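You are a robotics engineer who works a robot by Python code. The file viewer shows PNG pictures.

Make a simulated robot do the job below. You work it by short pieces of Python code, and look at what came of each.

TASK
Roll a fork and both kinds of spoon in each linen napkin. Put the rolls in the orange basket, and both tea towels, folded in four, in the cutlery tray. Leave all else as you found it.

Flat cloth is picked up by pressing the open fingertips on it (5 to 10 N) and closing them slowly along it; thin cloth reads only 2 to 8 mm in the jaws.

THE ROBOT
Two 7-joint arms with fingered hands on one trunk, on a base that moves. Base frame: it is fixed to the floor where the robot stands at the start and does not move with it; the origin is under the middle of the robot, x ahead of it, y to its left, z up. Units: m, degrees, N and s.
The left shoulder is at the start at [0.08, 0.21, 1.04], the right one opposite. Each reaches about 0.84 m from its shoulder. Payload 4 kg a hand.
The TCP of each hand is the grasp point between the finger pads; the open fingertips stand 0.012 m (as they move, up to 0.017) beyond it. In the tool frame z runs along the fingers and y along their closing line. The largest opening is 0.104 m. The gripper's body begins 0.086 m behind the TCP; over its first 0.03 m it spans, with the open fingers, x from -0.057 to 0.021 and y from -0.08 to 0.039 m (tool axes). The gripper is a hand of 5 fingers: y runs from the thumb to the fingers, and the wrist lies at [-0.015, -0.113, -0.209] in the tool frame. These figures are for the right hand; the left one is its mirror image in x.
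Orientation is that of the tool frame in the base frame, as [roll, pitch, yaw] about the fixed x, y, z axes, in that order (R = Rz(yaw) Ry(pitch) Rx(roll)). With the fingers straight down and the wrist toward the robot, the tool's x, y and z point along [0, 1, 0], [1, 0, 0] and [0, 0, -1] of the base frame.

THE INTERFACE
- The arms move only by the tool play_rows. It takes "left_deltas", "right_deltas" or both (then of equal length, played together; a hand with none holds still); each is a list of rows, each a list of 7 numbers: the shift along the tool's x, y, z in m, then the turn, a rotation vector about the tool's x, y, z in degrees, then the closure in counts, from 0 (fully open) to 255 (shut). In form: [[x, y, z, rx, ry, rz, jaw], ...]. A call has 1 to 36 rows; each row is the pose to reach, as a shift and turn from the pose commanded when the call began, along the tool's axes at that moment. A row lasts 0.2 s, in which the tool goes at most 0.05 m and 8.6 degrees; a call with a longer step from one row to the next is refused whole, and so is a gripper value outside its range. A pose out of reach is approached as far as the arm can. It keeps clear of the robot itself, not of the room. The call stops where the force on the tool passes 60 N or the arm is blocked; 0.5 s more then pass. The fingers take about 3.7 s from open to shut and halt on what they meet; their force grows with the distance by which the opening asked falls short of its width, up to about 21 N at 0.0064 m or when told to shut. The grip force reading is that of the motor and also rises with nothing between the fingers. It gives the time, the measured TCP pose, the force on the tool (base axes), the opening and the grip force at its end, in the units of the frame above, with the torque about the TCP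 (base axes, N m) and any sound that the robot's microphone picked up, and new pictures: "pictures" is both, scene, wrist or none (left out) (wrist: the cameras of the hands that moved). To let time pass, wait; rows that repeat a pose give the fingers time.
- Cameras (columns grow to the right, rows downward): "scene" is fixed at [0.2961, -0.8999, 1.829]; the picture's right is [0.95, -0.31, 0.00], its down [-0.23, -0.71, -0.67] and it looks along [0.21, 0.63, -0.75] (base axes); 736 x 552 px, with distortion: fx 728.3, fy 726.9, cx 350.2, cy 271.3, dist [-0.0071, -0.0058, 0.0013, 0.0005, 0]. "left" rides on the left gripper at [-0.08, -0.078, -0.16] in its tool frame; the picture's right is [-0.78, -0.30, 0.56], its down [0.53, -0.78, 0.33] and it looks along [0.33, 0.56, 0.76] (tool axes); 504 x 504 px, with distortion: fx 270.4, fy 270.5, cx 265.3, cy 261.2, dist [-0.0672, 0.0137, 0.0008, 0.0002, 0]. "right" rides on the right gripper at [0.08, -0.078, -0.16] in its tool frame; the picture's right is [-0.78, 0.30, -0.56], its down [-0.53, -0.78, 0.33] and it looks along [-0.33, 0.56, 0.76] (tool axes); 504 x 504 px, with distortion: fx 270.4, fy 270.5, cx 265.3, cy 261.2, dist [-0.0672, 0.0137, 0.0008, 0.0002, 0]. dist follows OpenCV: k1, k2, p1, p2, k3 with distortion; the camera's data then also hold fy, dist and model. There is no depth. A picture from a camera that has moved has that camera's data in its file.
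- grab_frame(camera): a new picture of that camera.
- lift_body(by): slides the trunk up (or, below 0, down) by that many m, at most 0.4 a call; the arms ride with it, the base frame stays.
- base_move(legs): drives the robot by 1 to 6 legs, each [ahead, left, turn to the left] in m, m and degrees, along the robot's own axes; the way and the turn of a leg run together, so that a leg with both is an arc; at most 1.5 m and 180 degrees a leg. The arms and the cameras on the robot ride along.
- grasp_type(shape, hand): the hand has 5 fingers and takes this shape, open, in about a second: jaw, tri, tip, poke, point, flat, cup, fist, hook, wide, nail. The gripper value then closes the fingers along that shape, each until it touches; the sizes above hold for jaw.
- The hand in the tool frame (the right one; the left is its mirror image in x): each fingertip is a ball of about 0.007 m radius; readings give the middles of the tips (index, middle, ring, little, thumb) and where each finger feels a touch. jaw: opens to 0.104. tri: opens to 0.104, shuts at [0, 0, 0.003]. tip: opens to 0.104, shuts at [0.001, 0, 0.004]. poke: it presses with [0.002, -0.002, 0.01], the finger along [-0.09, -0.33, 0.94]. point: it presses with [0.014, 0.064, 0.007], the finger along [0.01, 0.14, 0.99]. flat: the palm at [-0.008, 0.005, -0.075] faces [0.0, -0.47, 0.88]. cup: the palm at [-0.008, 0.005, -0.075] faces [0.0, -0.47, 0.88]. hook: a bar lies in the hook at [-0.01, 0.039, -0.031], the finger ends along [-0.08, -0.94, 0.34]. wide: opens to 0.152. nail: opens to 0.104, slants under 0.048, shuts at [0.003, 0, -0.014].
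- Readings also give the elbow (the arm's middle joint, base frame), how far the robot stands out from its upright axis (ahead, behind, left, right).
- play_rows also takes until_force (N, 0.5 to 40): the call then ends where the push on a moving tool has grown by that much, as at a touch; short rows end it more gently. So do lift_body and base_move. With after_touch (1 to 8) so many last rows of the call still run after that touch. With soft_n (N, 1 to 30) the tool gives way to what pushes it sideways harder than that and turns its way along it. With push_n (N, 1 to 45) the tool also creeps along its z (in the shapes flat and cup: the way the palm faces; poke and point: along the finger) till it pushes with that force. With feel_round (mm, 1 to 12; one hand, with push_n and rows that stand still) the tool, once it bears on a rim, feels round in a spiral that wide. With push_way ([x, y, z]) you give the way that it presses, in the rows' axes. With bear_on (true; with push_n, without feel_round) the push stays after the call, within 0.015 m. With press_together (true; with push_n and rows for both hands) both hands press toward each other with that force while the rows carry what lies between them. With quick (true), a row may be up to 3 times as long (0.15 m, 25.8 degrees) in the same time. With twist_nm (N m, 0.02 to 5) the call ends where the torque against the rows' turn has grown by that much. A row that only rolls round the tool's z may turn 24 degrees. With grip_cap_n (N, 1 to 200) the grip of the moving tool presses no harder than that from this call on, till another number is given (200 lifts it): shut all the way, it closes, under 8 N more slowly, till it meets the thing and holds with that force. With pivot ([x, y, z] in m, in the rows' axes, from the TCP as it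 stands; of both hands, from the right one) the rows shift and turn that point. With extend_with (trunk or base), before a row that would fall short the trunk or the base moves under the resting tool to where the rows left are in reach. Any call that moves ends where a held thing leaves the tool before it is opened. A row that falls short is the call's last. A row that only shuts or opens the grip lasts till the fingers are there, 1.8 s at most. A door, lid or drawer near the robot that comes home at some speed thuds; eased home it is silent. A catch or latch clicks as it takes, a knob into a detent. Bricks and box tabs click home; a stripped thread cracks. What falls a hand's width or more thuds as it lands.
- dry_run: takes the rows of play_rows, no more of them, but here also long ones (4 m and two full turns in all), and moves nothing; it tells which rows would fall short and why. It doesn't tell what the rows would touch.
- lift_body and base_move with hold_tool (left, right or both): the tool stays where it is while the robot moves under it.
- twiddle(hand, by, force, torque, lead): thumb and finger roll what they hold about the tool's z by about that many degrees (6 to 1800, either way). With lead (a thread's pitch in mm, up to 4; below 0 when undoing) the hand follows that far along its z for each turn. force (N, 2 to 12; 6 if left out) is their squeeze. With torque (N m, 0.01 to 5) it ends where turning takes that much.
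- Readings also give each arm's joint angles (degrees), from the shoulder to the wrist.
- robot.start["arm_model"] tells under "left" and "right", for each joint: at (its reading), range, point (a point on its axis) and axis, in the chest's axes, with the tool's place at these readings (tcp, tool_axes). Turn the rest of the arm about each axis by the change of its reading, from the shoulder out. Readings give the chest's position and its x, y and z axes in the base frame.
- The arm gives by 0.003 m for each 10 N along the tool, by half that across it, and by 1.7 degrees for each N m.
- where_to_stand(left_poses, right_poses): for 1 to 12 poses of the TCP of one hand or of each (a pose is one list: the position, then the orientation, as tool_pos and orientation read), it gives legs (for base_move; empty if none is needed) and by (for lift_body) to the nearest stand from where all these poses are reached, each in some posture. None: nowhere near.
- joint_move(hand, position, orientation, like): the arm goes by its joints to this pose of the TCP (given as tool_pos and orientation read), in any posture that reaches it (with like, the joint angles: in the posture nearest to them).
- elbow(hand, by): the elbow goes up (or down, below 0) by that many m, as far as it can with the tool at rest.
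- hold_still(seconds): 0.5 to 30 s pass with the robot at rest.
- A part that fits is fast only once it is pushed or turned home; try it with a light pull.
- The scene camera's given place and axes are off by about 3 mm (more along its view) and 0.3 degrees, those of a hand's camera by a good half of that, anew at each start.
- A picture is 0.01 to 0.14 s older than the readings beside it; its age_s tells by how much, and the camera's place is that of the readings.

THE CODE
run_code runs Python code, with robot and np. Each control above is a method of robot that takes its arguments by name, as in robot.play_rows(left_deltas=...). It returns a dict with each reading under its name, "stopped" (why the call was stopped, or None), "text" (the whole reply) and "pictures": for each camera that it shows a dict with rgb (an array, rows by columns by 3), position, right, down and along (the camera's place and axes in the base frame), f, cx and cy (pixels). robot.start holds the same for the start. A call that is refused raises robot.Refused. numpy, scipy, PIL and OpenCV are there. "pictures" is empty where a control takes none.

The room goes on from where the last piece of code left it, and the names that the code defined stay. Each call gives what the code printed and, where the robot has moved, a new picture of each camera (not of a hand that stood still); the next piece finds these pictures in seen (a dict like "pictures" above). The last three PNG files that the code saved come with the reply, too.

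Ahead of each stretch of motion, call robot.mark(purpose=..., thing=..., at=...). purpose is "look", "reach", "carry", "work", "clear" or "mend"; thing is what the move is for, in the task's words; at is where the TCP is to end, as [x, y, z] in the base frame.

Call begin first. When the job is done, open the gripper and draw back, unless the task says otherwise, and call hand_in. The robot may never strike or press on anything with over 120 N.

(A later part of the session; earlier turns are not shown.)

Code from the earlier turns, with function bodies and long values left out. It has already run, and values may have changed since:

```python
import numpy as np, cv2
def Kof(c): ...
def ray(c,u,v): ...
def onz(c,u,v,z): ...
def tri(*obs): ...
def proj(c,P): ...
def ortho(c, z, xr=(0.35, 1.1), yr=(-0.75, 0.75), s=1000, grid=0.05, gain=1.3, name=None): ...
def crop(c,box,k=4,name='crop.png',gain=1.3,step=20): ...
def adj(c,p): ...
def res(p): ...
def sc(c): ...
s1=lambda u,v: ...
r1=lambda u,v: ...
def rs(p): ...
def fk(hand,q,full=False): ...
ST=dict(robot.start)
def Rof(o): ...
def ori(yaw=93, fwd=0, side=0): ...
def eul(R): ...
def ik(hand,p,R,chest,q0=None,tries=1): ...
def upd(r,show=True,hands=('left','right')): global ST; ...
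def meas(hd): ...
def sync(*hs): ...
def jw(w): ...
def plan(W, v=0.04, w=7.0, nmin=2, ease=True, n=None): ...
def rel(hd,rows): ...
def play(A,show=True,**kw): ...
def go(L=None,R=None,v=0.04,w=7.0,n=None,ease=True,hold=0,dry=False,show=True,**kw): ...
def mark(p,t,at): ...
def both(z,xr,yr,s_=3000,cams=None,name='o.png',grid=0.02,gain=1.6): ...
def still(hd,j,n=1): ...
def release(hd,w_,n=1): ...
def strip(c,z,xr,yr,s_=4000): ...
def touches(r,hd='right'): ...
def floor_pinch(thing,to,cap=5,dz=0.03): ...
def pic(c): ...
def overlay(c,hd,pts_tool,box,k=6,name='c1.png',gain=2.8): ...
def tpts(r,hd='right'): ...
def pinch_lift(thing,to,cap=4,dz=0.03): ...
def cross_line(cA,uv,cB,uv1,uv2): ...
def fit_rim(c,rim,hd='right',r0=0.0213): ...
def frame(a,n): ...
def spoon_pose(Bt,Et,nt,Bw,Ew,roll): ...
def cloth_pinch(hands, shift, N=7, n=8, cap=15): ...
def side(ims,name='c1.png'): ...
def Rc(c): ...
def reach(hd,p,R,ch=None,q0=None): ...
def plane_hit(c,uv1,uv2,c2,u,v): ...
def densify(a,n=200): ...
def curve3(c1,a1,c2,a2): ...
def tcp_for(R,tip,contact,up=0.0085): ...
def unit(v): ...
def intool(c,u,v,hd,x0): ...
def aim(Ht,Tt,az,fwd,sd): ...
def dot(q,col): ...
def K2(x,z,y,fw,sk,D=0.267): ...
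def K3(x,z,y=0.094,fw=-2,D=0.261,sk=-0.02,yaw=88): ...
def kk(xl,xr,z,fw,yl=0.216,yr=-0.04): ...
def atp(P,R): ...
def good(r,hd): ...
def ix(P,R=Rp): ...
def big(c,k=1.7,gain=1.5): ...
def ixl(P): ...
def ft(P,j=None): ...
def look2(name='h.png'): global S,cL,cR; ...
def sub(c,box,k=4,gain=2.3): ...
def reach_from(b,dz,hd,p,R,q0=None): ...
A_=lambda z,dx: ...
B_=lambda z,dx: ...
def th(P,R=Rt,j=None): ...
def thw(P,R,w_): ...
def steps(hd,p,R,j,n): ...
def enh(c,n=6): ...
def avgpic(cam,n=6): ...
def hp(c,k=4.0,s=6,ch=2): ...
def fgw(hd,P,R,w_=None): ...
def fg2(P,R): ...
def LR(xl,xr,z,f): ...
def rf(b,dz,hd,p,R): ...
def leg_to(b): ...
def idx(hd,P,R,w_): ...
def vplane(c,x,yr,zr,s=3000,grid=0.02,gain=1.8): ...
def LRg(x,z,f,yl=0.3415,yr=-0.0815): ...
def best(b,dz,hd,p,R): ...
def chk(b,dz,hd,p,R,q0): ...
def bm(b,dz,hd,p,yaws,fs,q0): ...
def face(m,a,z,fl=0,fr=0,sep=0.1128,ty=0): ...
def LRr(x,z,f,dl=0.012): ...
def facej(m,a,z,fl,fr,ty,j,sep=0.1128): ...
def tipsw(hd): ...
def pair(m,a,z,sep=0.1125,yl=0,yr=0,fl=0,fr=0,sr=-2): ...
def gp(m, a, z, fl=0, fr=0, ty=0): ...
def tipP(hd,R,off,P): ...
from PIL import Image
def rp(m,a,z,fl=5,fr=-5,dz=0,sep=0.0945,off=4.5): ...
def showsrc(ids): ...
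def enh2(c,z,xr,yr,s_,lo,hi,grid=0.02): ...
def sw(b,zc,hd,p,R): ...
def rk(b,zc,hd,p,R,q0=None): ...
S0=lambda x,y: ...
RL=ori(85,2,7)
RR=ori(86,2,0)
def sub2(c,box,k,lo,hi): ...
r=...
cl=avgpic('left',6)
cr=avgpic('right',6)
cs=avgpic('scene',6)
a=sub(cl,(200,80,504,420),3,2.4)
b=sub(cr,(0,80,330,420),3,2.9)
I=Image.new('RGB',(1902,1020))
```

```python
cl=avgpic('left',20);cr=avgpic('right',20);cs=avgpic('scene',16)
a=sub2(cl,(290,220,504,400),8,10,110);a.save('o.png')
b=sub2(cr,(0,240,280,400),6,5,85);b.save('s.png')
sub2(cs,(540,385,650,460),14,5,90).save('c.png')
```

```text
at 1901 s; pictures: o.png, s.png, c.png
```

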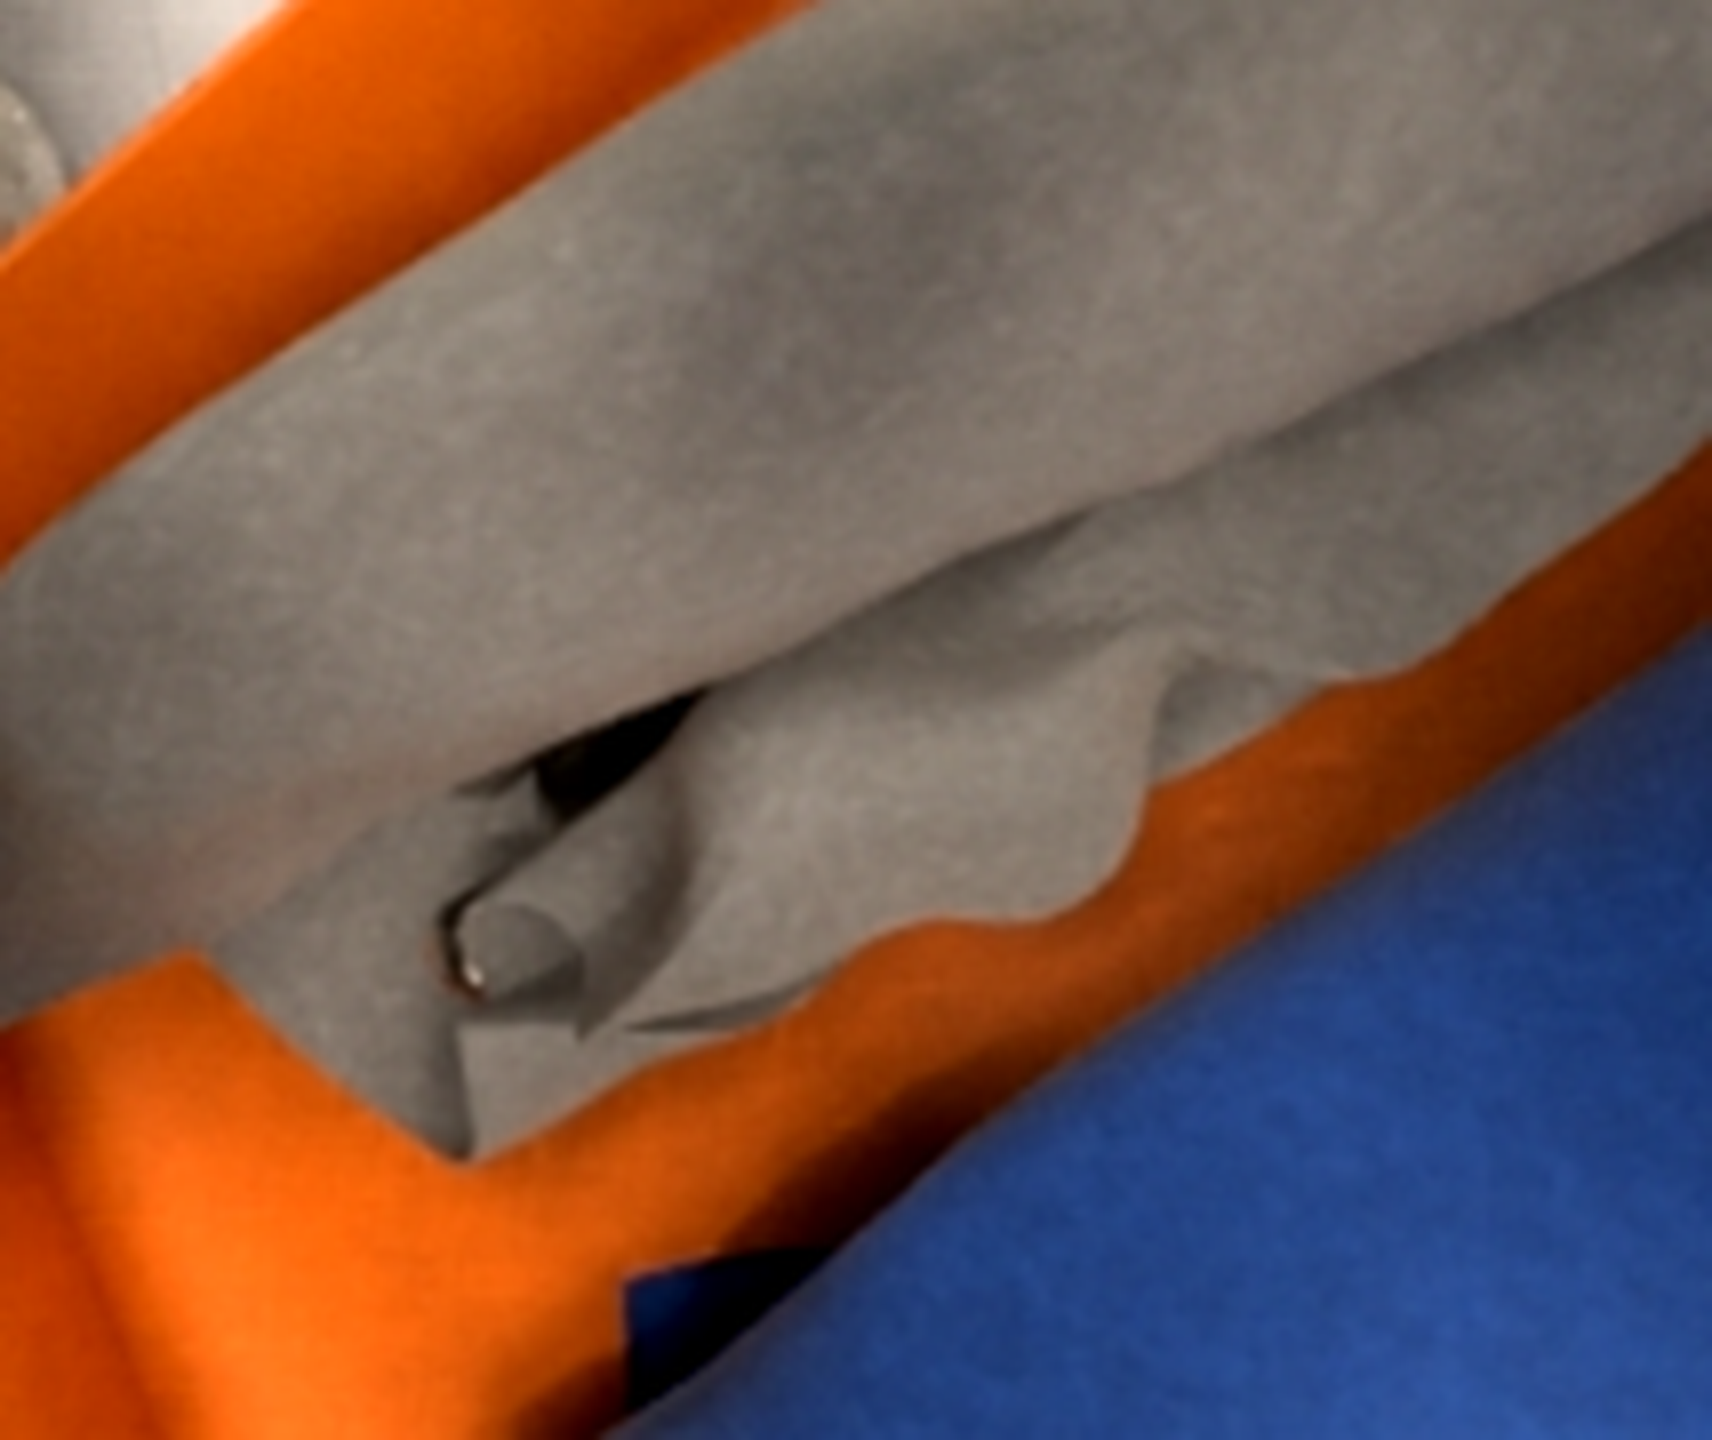

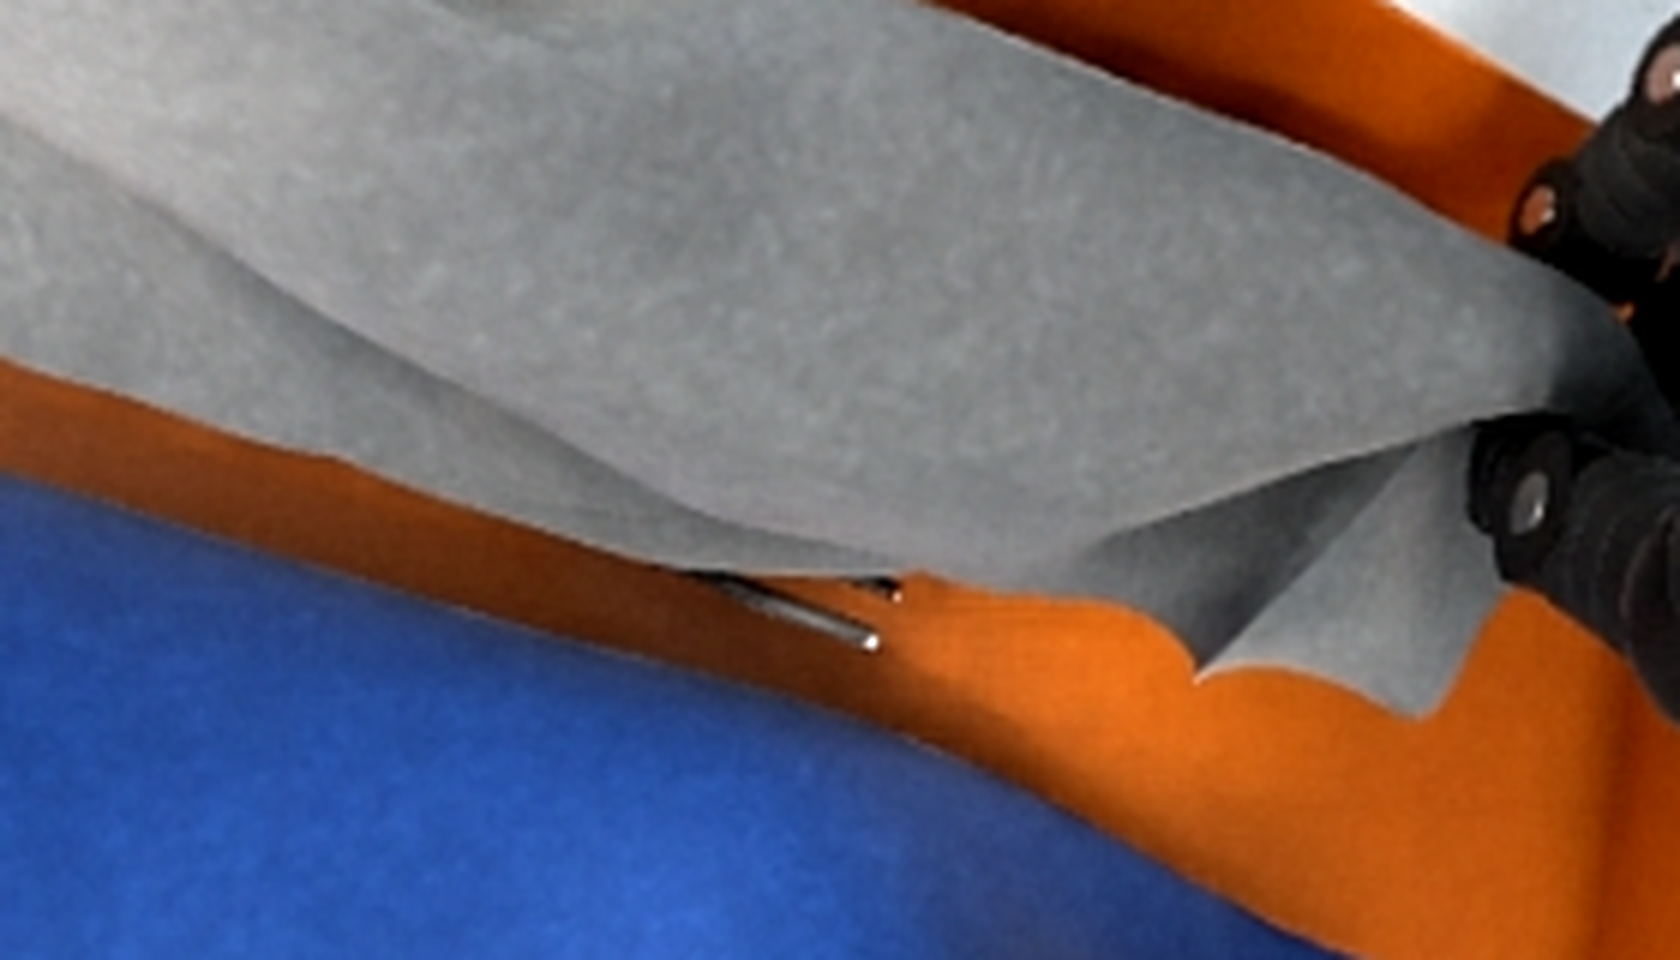

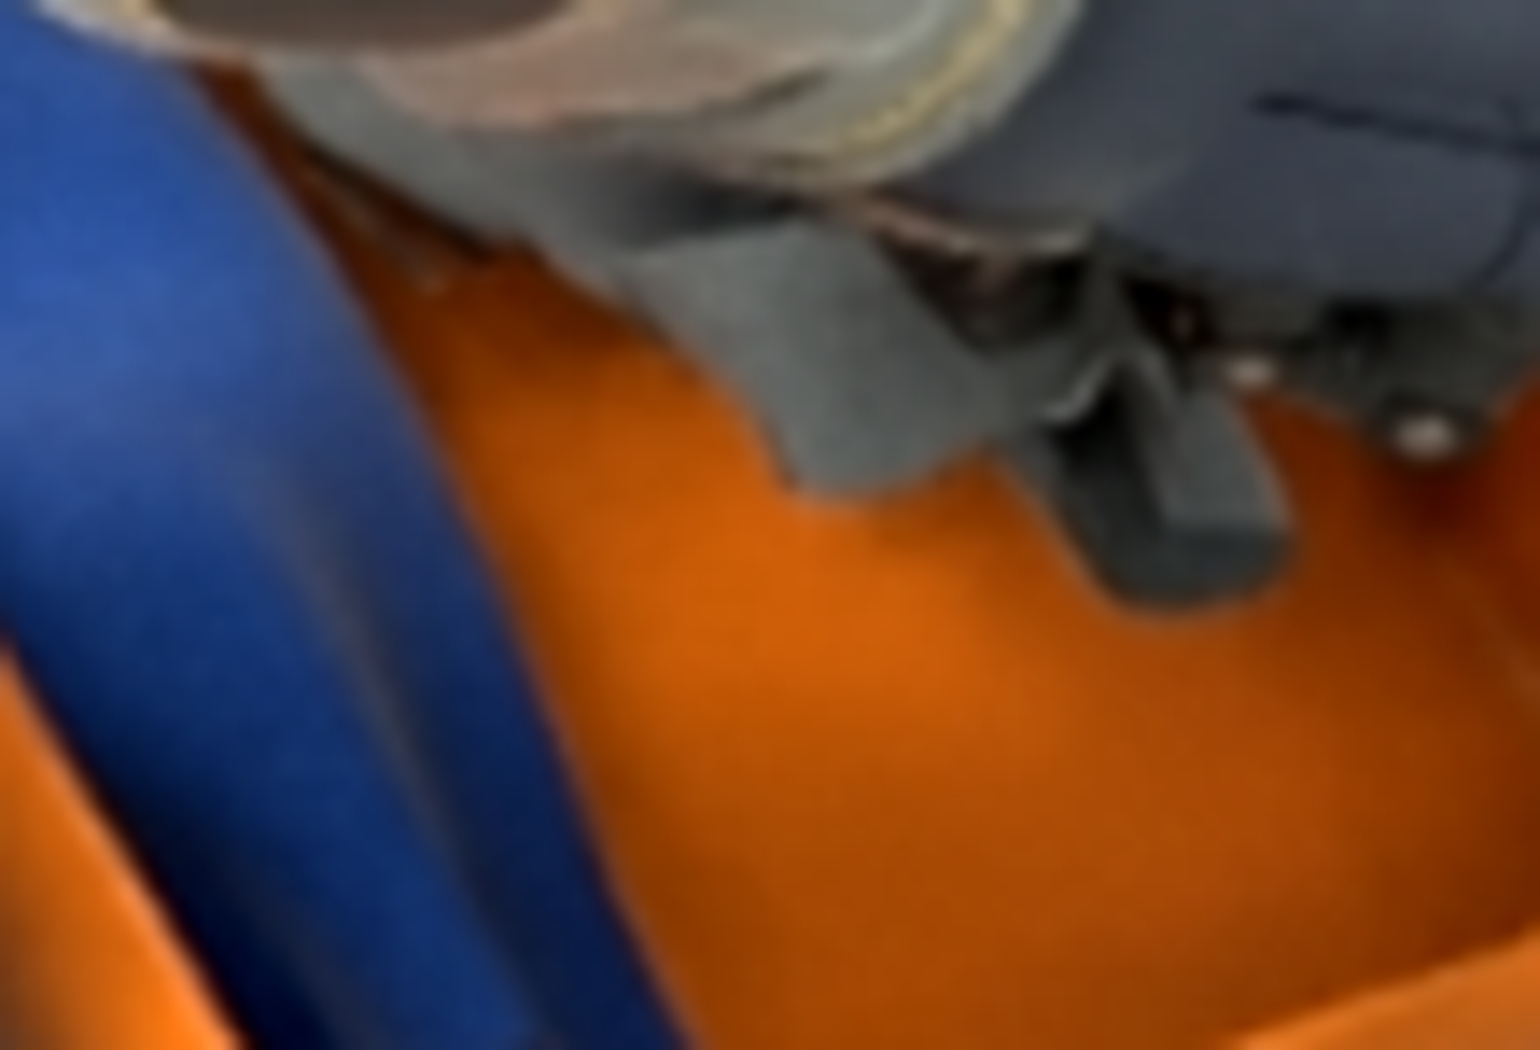

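```python
print('tine1',tri((cr,145.3,346.7),(cs,570.9,405.2)),onz(cr,145.3,346.7,0.757).round(3))
print('tine2',tri((cr,149.5,339.2),(cs,574.6,403.4)),onz(cr,149.5,339.2,0.757).round(3))
print('tine1 root',onz(cr,690/6,240+572/6,0.757).round(3))
for nm,(u,v) in dict(botcorner=(467,1160),botedge=(200,955),handle=(455,960),flapcorner=(583,1035),dark=(560,800),bump=(1050,915),notch=(1155,790),n2=(1400,680),n3=(1710,440)).items():
    print(nm,[onz(cl,290+u/8,220+v/8,z).round(3).tolist() for z in (0.757,0.77)])
print('botcorner',tri((cl,290+467/8,220+1160/8),(cs,490+135/5,250+352/5)))
a=enh2(cl,0.76,(0.76,0.97),(-0.40,-0.14),4000,10,110,0.02);b=enh2(cr,0.76,(0.76,0.97),(-0.52,-0.30),4000,5,85,0.02)
I=Image.new('RGB',(1920,840));I.paste(a,(0,0));I.paste(b,(1040,0));I.save('o.png')
sub2(cs,(505,290,565,345),18,10,110).save('s.png')
```

```text
tine1 (array([ 0.8379, -0.4109,  0.7784]), [0.0, 0.0]) [ 0.844 -0.414  0.757]
tine2 (array([ 0.8436, -0.411 ,  0.7813]), [0.0003, 0.0003]) [ 0.851 -0.415  0.757]
tine1 root [ 0.843 -0.389  0.757]
botcorner [[0.843, -0.207, 0.757], [0.838, -0.212, 0.77]]
botedge [[0.879, -0.188, 0.757], [0.873, -0.194, 0.77]]
handle [[0.862, -0.217, 0.757], [0.857, -0.221, 0.77]]
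flapcorner [[0.848, -0.225, 0.757], [0.843, -0.229, 0.77]]
dark [[0.871, -0.236, 0.757], [0.865, -0.239, 0.77]]
bump [[0.834, -0.271, 0.757], [0.83, -0.272, 0.77]]
notch [[0.839, -0.286, 0.757], [0.835, -0.286, 0.77]]
n2 [[0.835, -0.309, 0.757], [0.832, -0.308, 0.77]]
n3 [[0.839, -0.342, 0.757], [0.835, -0.339, 0.77]]
botcorner (array([ 0.8444, -0.2073,  0.755 ]), [0.0013, 0.0013])
at 1901 s; pictures: o.png, s.png
```

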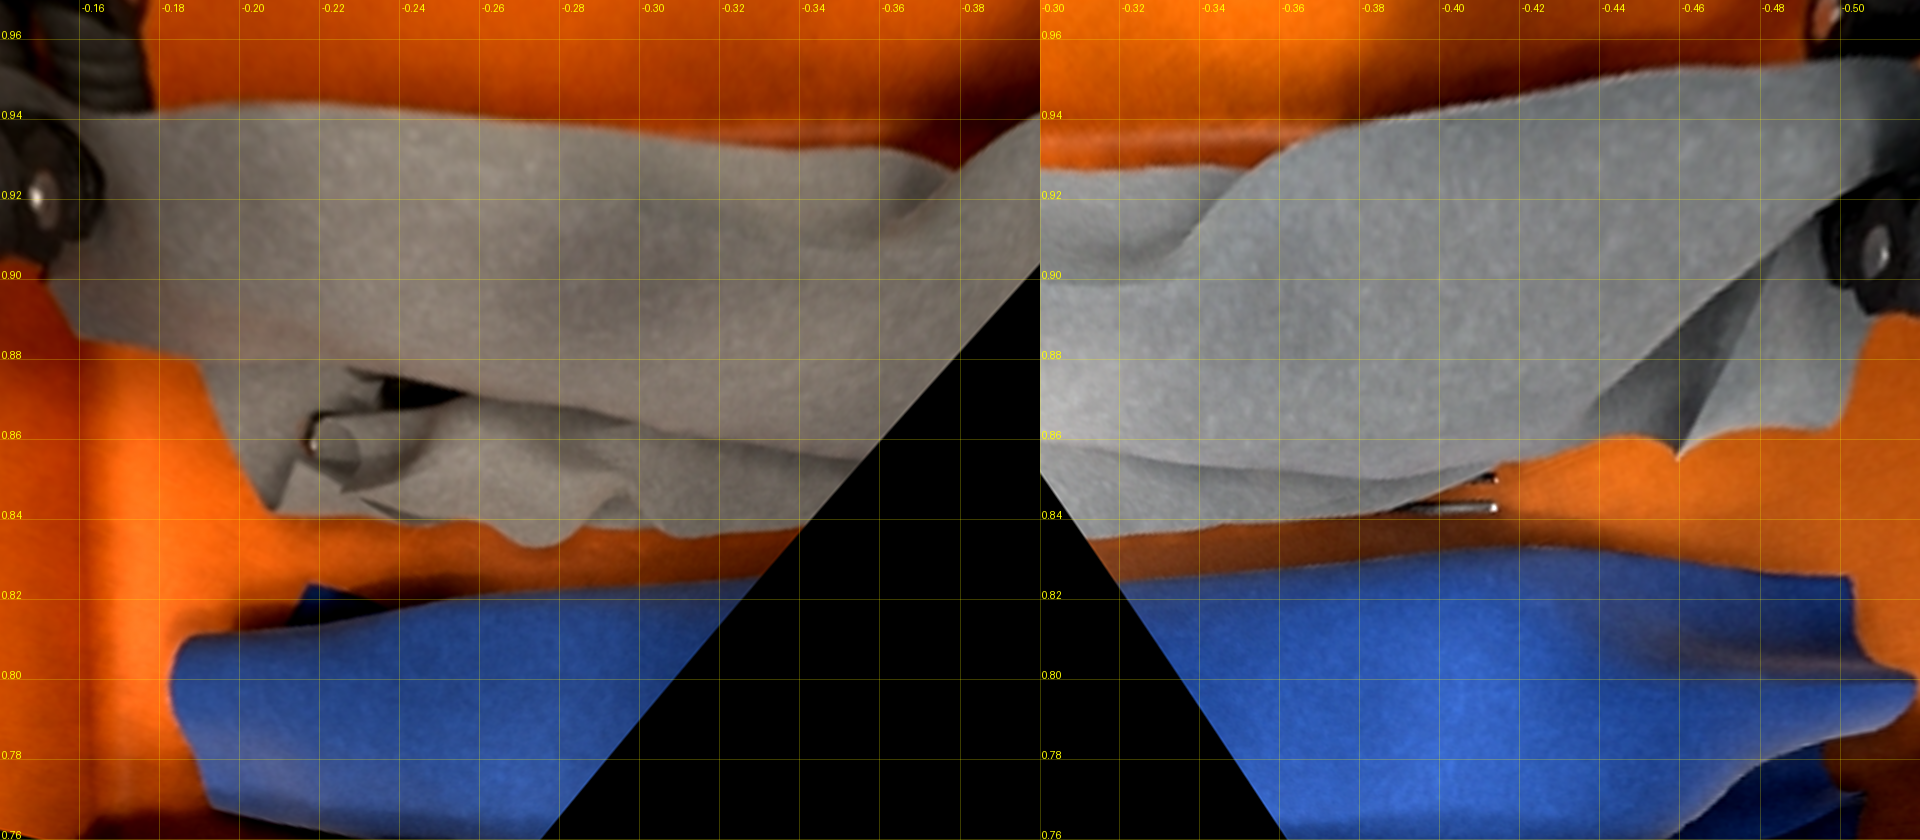

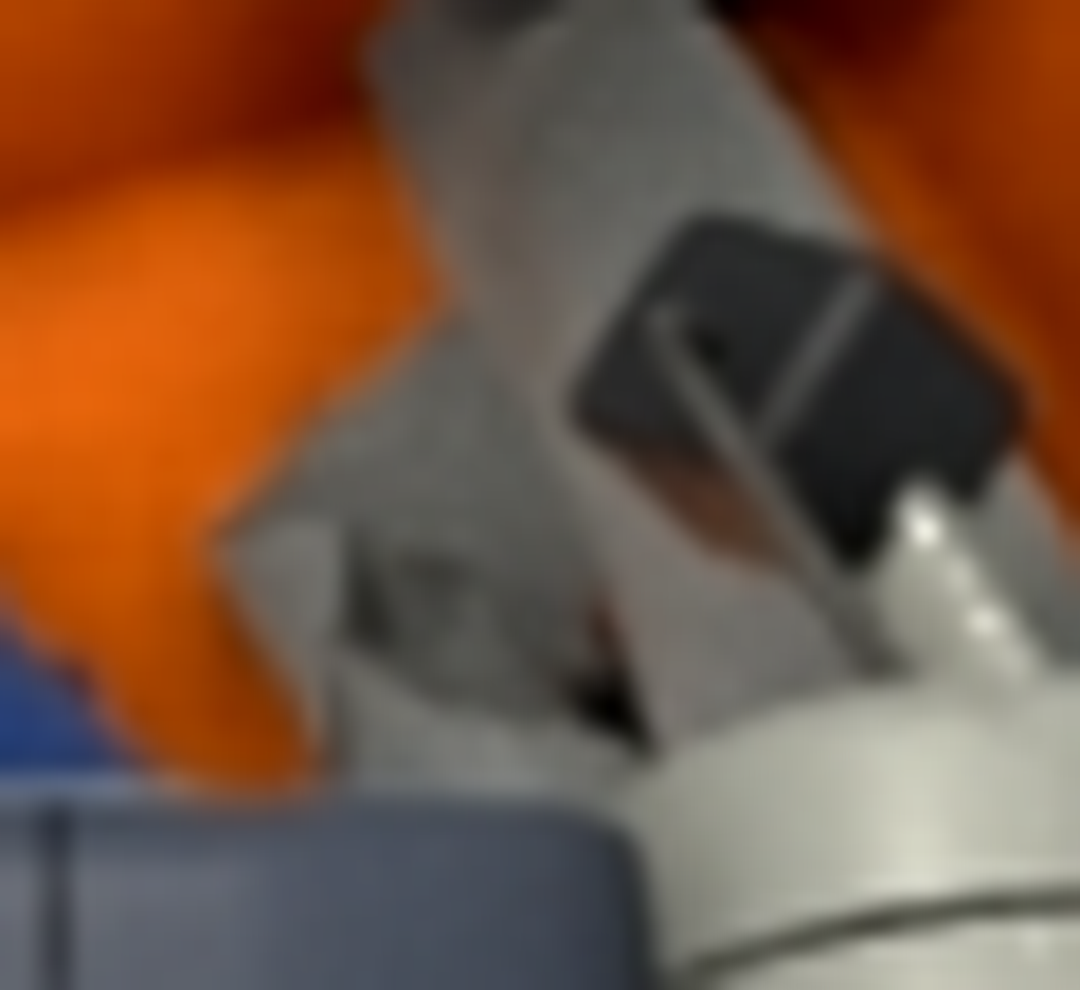

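```python
mark('mend','grey linen napkin roll',[0.89,-0.205,0.82])
cl0=cl
Lw=[(np.array([0.896,-0.2055,0.845]),ori(83,16,4),None),(np.array([0.897,-0.205,0.822]),ori(83,18,4),None)]
Rw=[(np.array([0.898,-0.4615,0.846]),ori(86,14),None),(np.array([0.898,-0.463,0.815]),ori(86,16),None)]
d=go(L=Lw,R=Rw,v=0.007,dry=True)
if 'every row is in reach' in d['text']:
    r=go(L=Lw,R=Rw,v=0.006,w=2,hold=2)
    print(good(r,'left'),good(r,'right'))
    cl=avgpic('left',12);cr=avgpic('right',12);cs=avgpic('scene',6)
    a=sub2(cl,(240,180,504,460),4,10,110);b=sub2(cr,(0,180,300,460),3,5,85)
    I=Image.new('RGB',(1956,1120));I.paste(a,(0,0));I.paste(b,(1056,0));I.save('o.png')
    a=enh2(cl,0.76,(0.76,0.97),(-0.40,-0.14),4000,10,110,0.02);b=enh2(cr,0.76,(0.76,0.97),(-0.52,-0.30),4000,5,85,0.02)
    I=Image.new('RGB',(1920,840));I.paste(a,(0,0));I.paste(b,(1040,0));I.save('s.png')
```

```text
11 rows; every row is in reach
left fingertips at the last pose, as now bent (base frame): [[0.905, -0.213, 0.818], [0.906, -0.196, 0.819], [0.874, -0.18, 0.881], [0.873, -0.169, 0.886], [0.893, -0.204, 0.817]]
right fingertips at the last pose, as now bent (base frame): [[0.907, -0.455, 0.807], [0.906, -0.474, 0.808], [0.872, -0.486, 0.87], [0.869, -0.498, 0.874], [0.892, -0.461, 0.806]]
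t 1904.4 stopped: None
  left [0.8964, -0.2038, 0.8189] [162.5, -4.0, 84.4] F [-1.4, 1.0, 0.8] w 0.0064 gf 16.0 q [-20.8, 78.0, -82.7, 37.4, 22.2, -73.3, 79.8] el [0.67, 0.114, 1.009]
  right [0.8965, -0.4639, 0.8083] [164.5, 0.4, 86.4] F [-0.8, 0.4, -0.7] w 0.0068 gf 16.5 q [36.6, 71.1, -60.0, 35.5, 79.4, -42.4, -31.9] el [0.448, -0.356, 0.968]
  > left_mean force: [-1.3, 0.97, 0.93]
  > right_mean force: [-1.08, 0.33, -0.41]
  > left joints allow a turn about the tool's z of: [100.0, -20.0]
  > right joints allow a turn about the tool's z of: [100.0, -20.0]
  > stops so far: 1, the hardest at 63 N
(0.0134, 0.0153) (0.0169, 0.0169)
at 1904 s; pictures: scene, right, left, o.png, s.png
```

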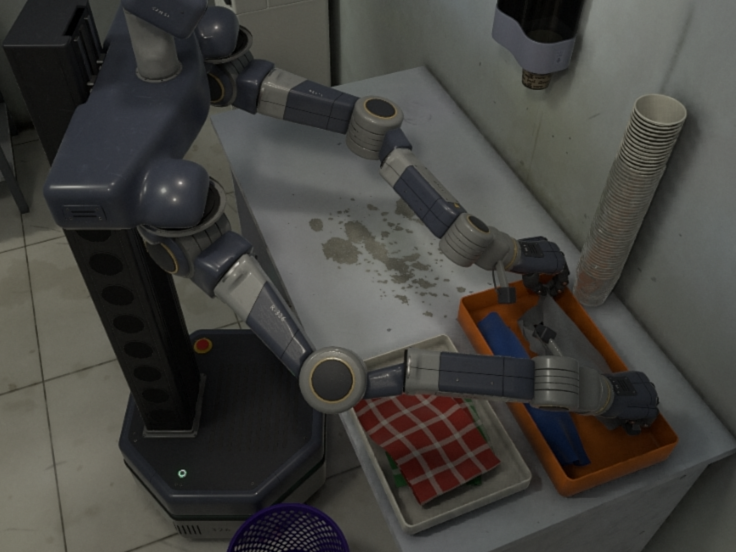

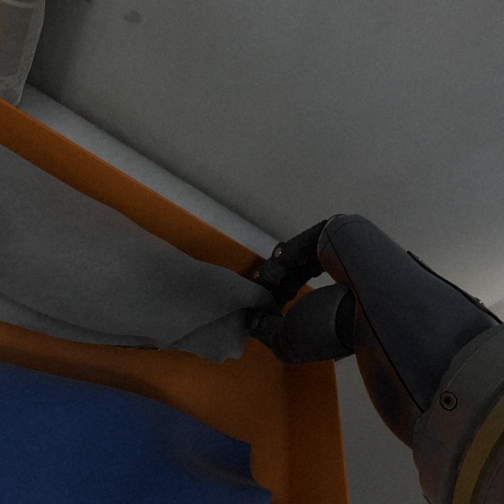

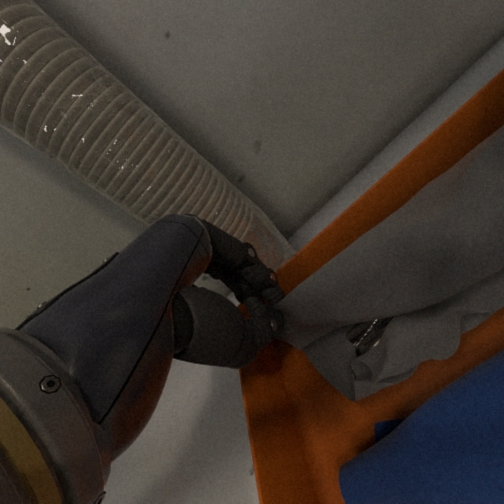

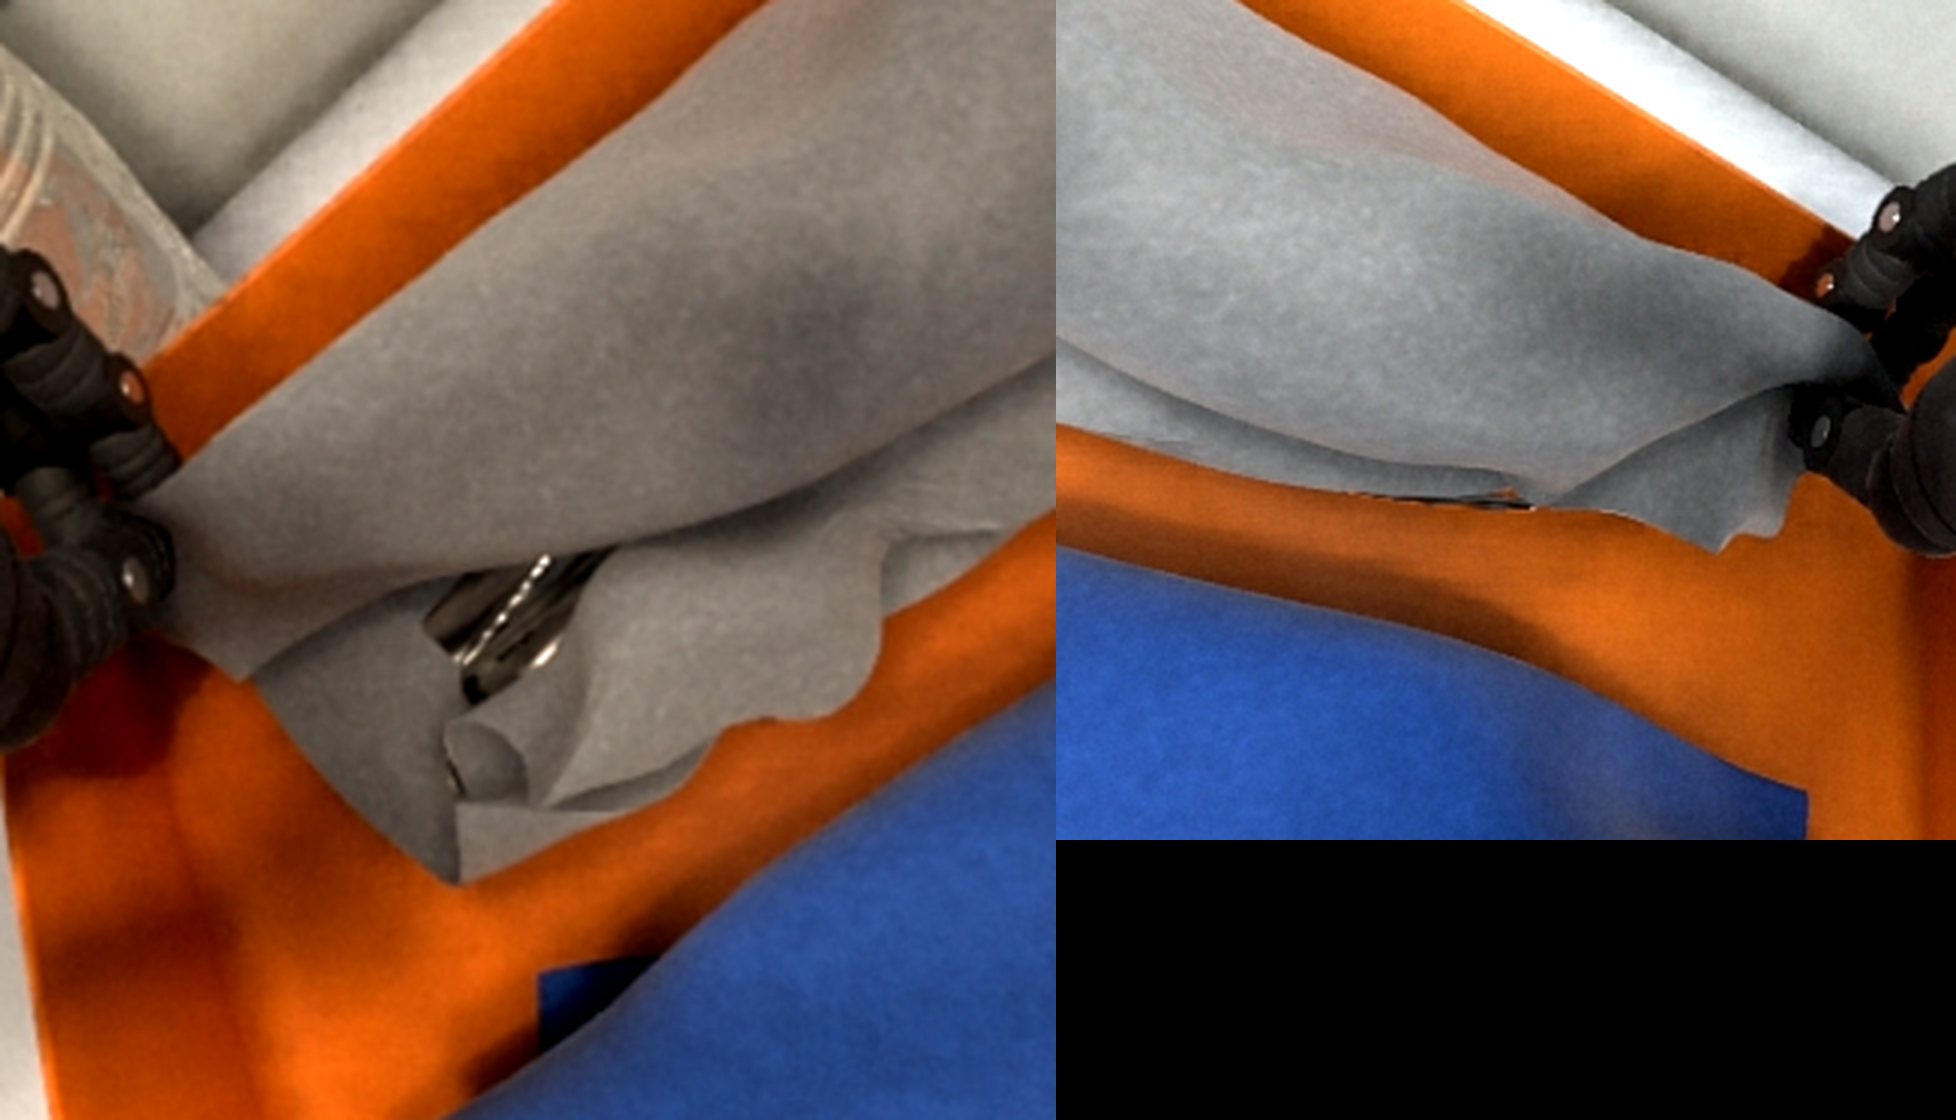

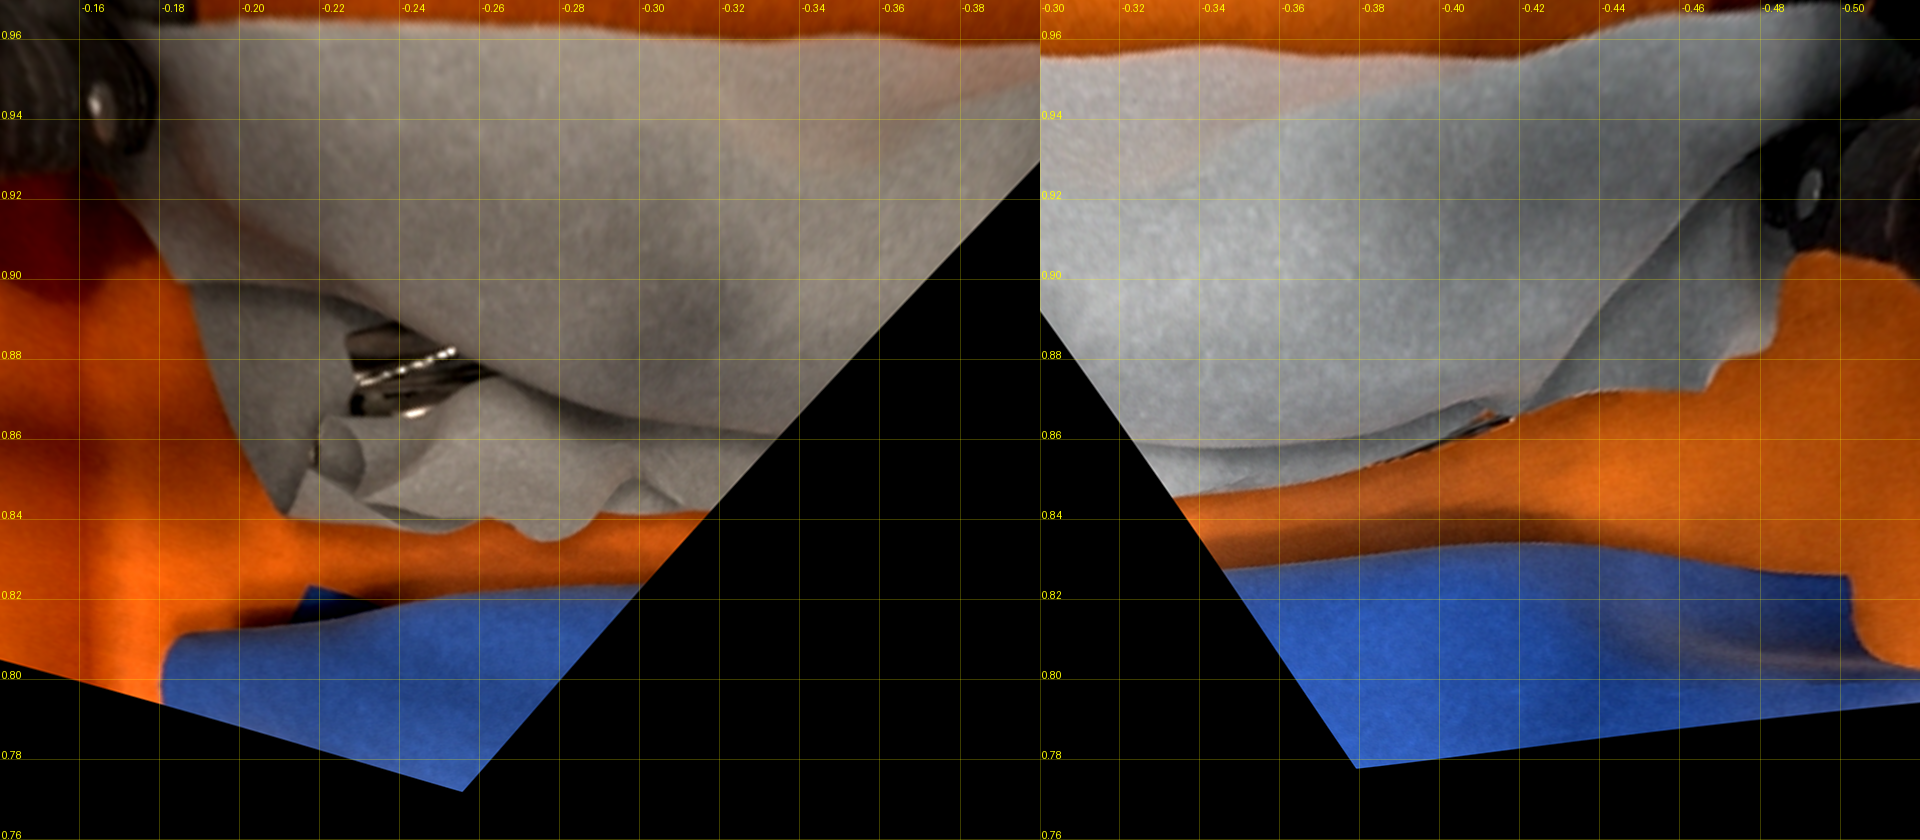

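```python
P0=lambda u,v:(cl0,290+u/8,220+v/8);P1=lambda u,v:(cl,240+u/4,180+v/4)
for nm,a,b in [('flapcorner',(583,1035),(541,807)),('botcorner',(467,1160),(456,883)),('fold top',(460,1025),(458,802)),('loop top',(490,905),(468,722)),('ridge',(1165,655),(884,543)),('bump',(1050,915),(810,718)),('edge',(690,745),(590,585))]:
    print(nm,tri(P0(*a),P1(*b)))
sub2(cl,(320,280,504,420),9,15,105).save('o.png')
```

```text
flapcorner (array([ 0.8536, -0.2226,  0.7393]), [0.0021, 0.0021])
botcorner (array([ 0.847 , -0.2043,  0.7448]), [0.0013, 0.0013])
fold top (array([ 0.8638, -0.2081,  0.7357]), [0.0013, 0.0013])
loop top (array([ 0.8648, -0.2243,  0.7578]), [0.0009, 0.0009])
ridge (array([ 0.8359, -0.2941,  0.7928]), [0.0004, 0.0004])
bump (array([ 0.8252, -0.2737,  0.7866]), [0.0002, 0.0002])
edge (array([ 0.8445, -0.2616,  0.8092]), [0.0019, 0.0019])
at 1904 s; pictures: o.png
```

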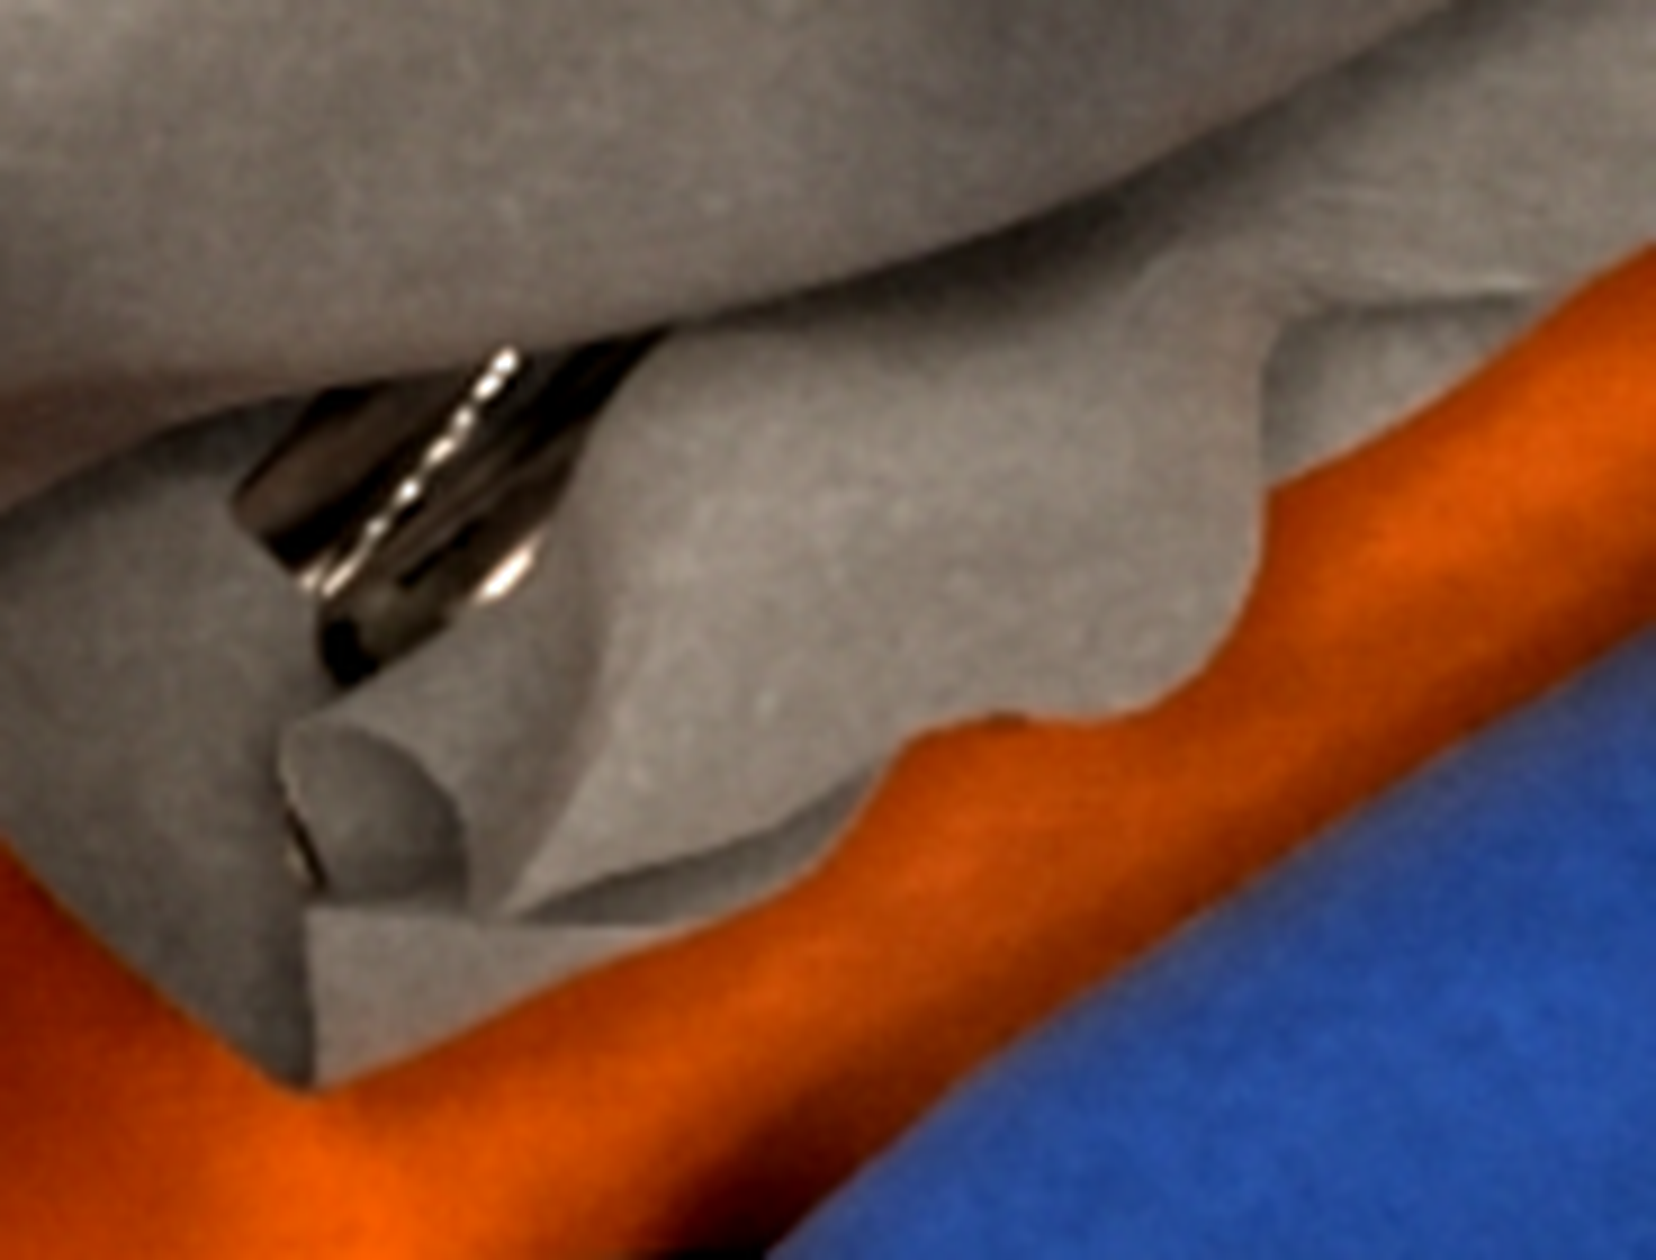

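```python
mark('mend','grey linen napkin roll',[0.846,-0.205,0.79])
Lw=[(np.array([0.868,-0.205,0.818]),ori(83,14,4),None),(np.array([0.846,-0.205,0.797]),ori(83,12,4),None)]
Rw=[(np.array([0.890,-0.463,0.808]),ori(86,14),None),(np.array([0.882,-0.463,0.802]),ori(86,12),None)]
r=go(L=Lw,R=Rw,v=0.007,w=2,hold=1)
print(good(r,'left'),good(r,'right'))
cl=avgpic('left',10);cr=avgpic('right',10);cs=avgpic('scene',6)
a=sub2(cl,(240,140,504,420),4,10,110);b=sub2(cr,(0,140,300,420),3,5,85)
I=Image.new('RGB',(1956,1120));I.paste(a,(0,0));I.paste(b,(1056,0));I.save('o.png')
a=enh2(cl,0.775,(0.76,0.97),(-0.40,-0.14),4000,10,110,0.02);b=enh2(cs,0.775,(0.76,0.97),(-0.36,-0.14),4000,10,110,0.02)
I=Image.new('RGB',(1920,840));I.paste(a,(0,0));I.paste(b,(1040,0));I.save('s.png')
```

```text
t 1906.8 stopped: None
  left [0.8462, -0.2041, 0.7942] [168.0, -4.2, 84.0] F [-0.9, 1.4, 1.7] w 0.0064 gf 15.9 q [-21.0, 75.9, -82.3, 43.3, 25.3, -78.9, 81.6] el [0.668, 0.115, 0.999]
  right [0.8805, -0.4635, 0.7952] [168.6, 0.3, 86.1] F [-0.7, 1.1, -1.3] w 0.0068 gf 15.7 q [37.6, 71.0, -61.6, 36.6, 77.1, -45.4, -28.9] el [0.444, -0.358, 0.968]
  > left joints allow a turn about the tool's z of: [110.0, -30.0]
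  > right joints allow a turn about the tool's z of: [100.0, -20.0]
  > stops so far: 1, the hardest at 63 N
(0.0134, 0.0153) (0.0169, 0.0169)
at 1907 s; pictures: scene, right, left, o.png, s.png
```

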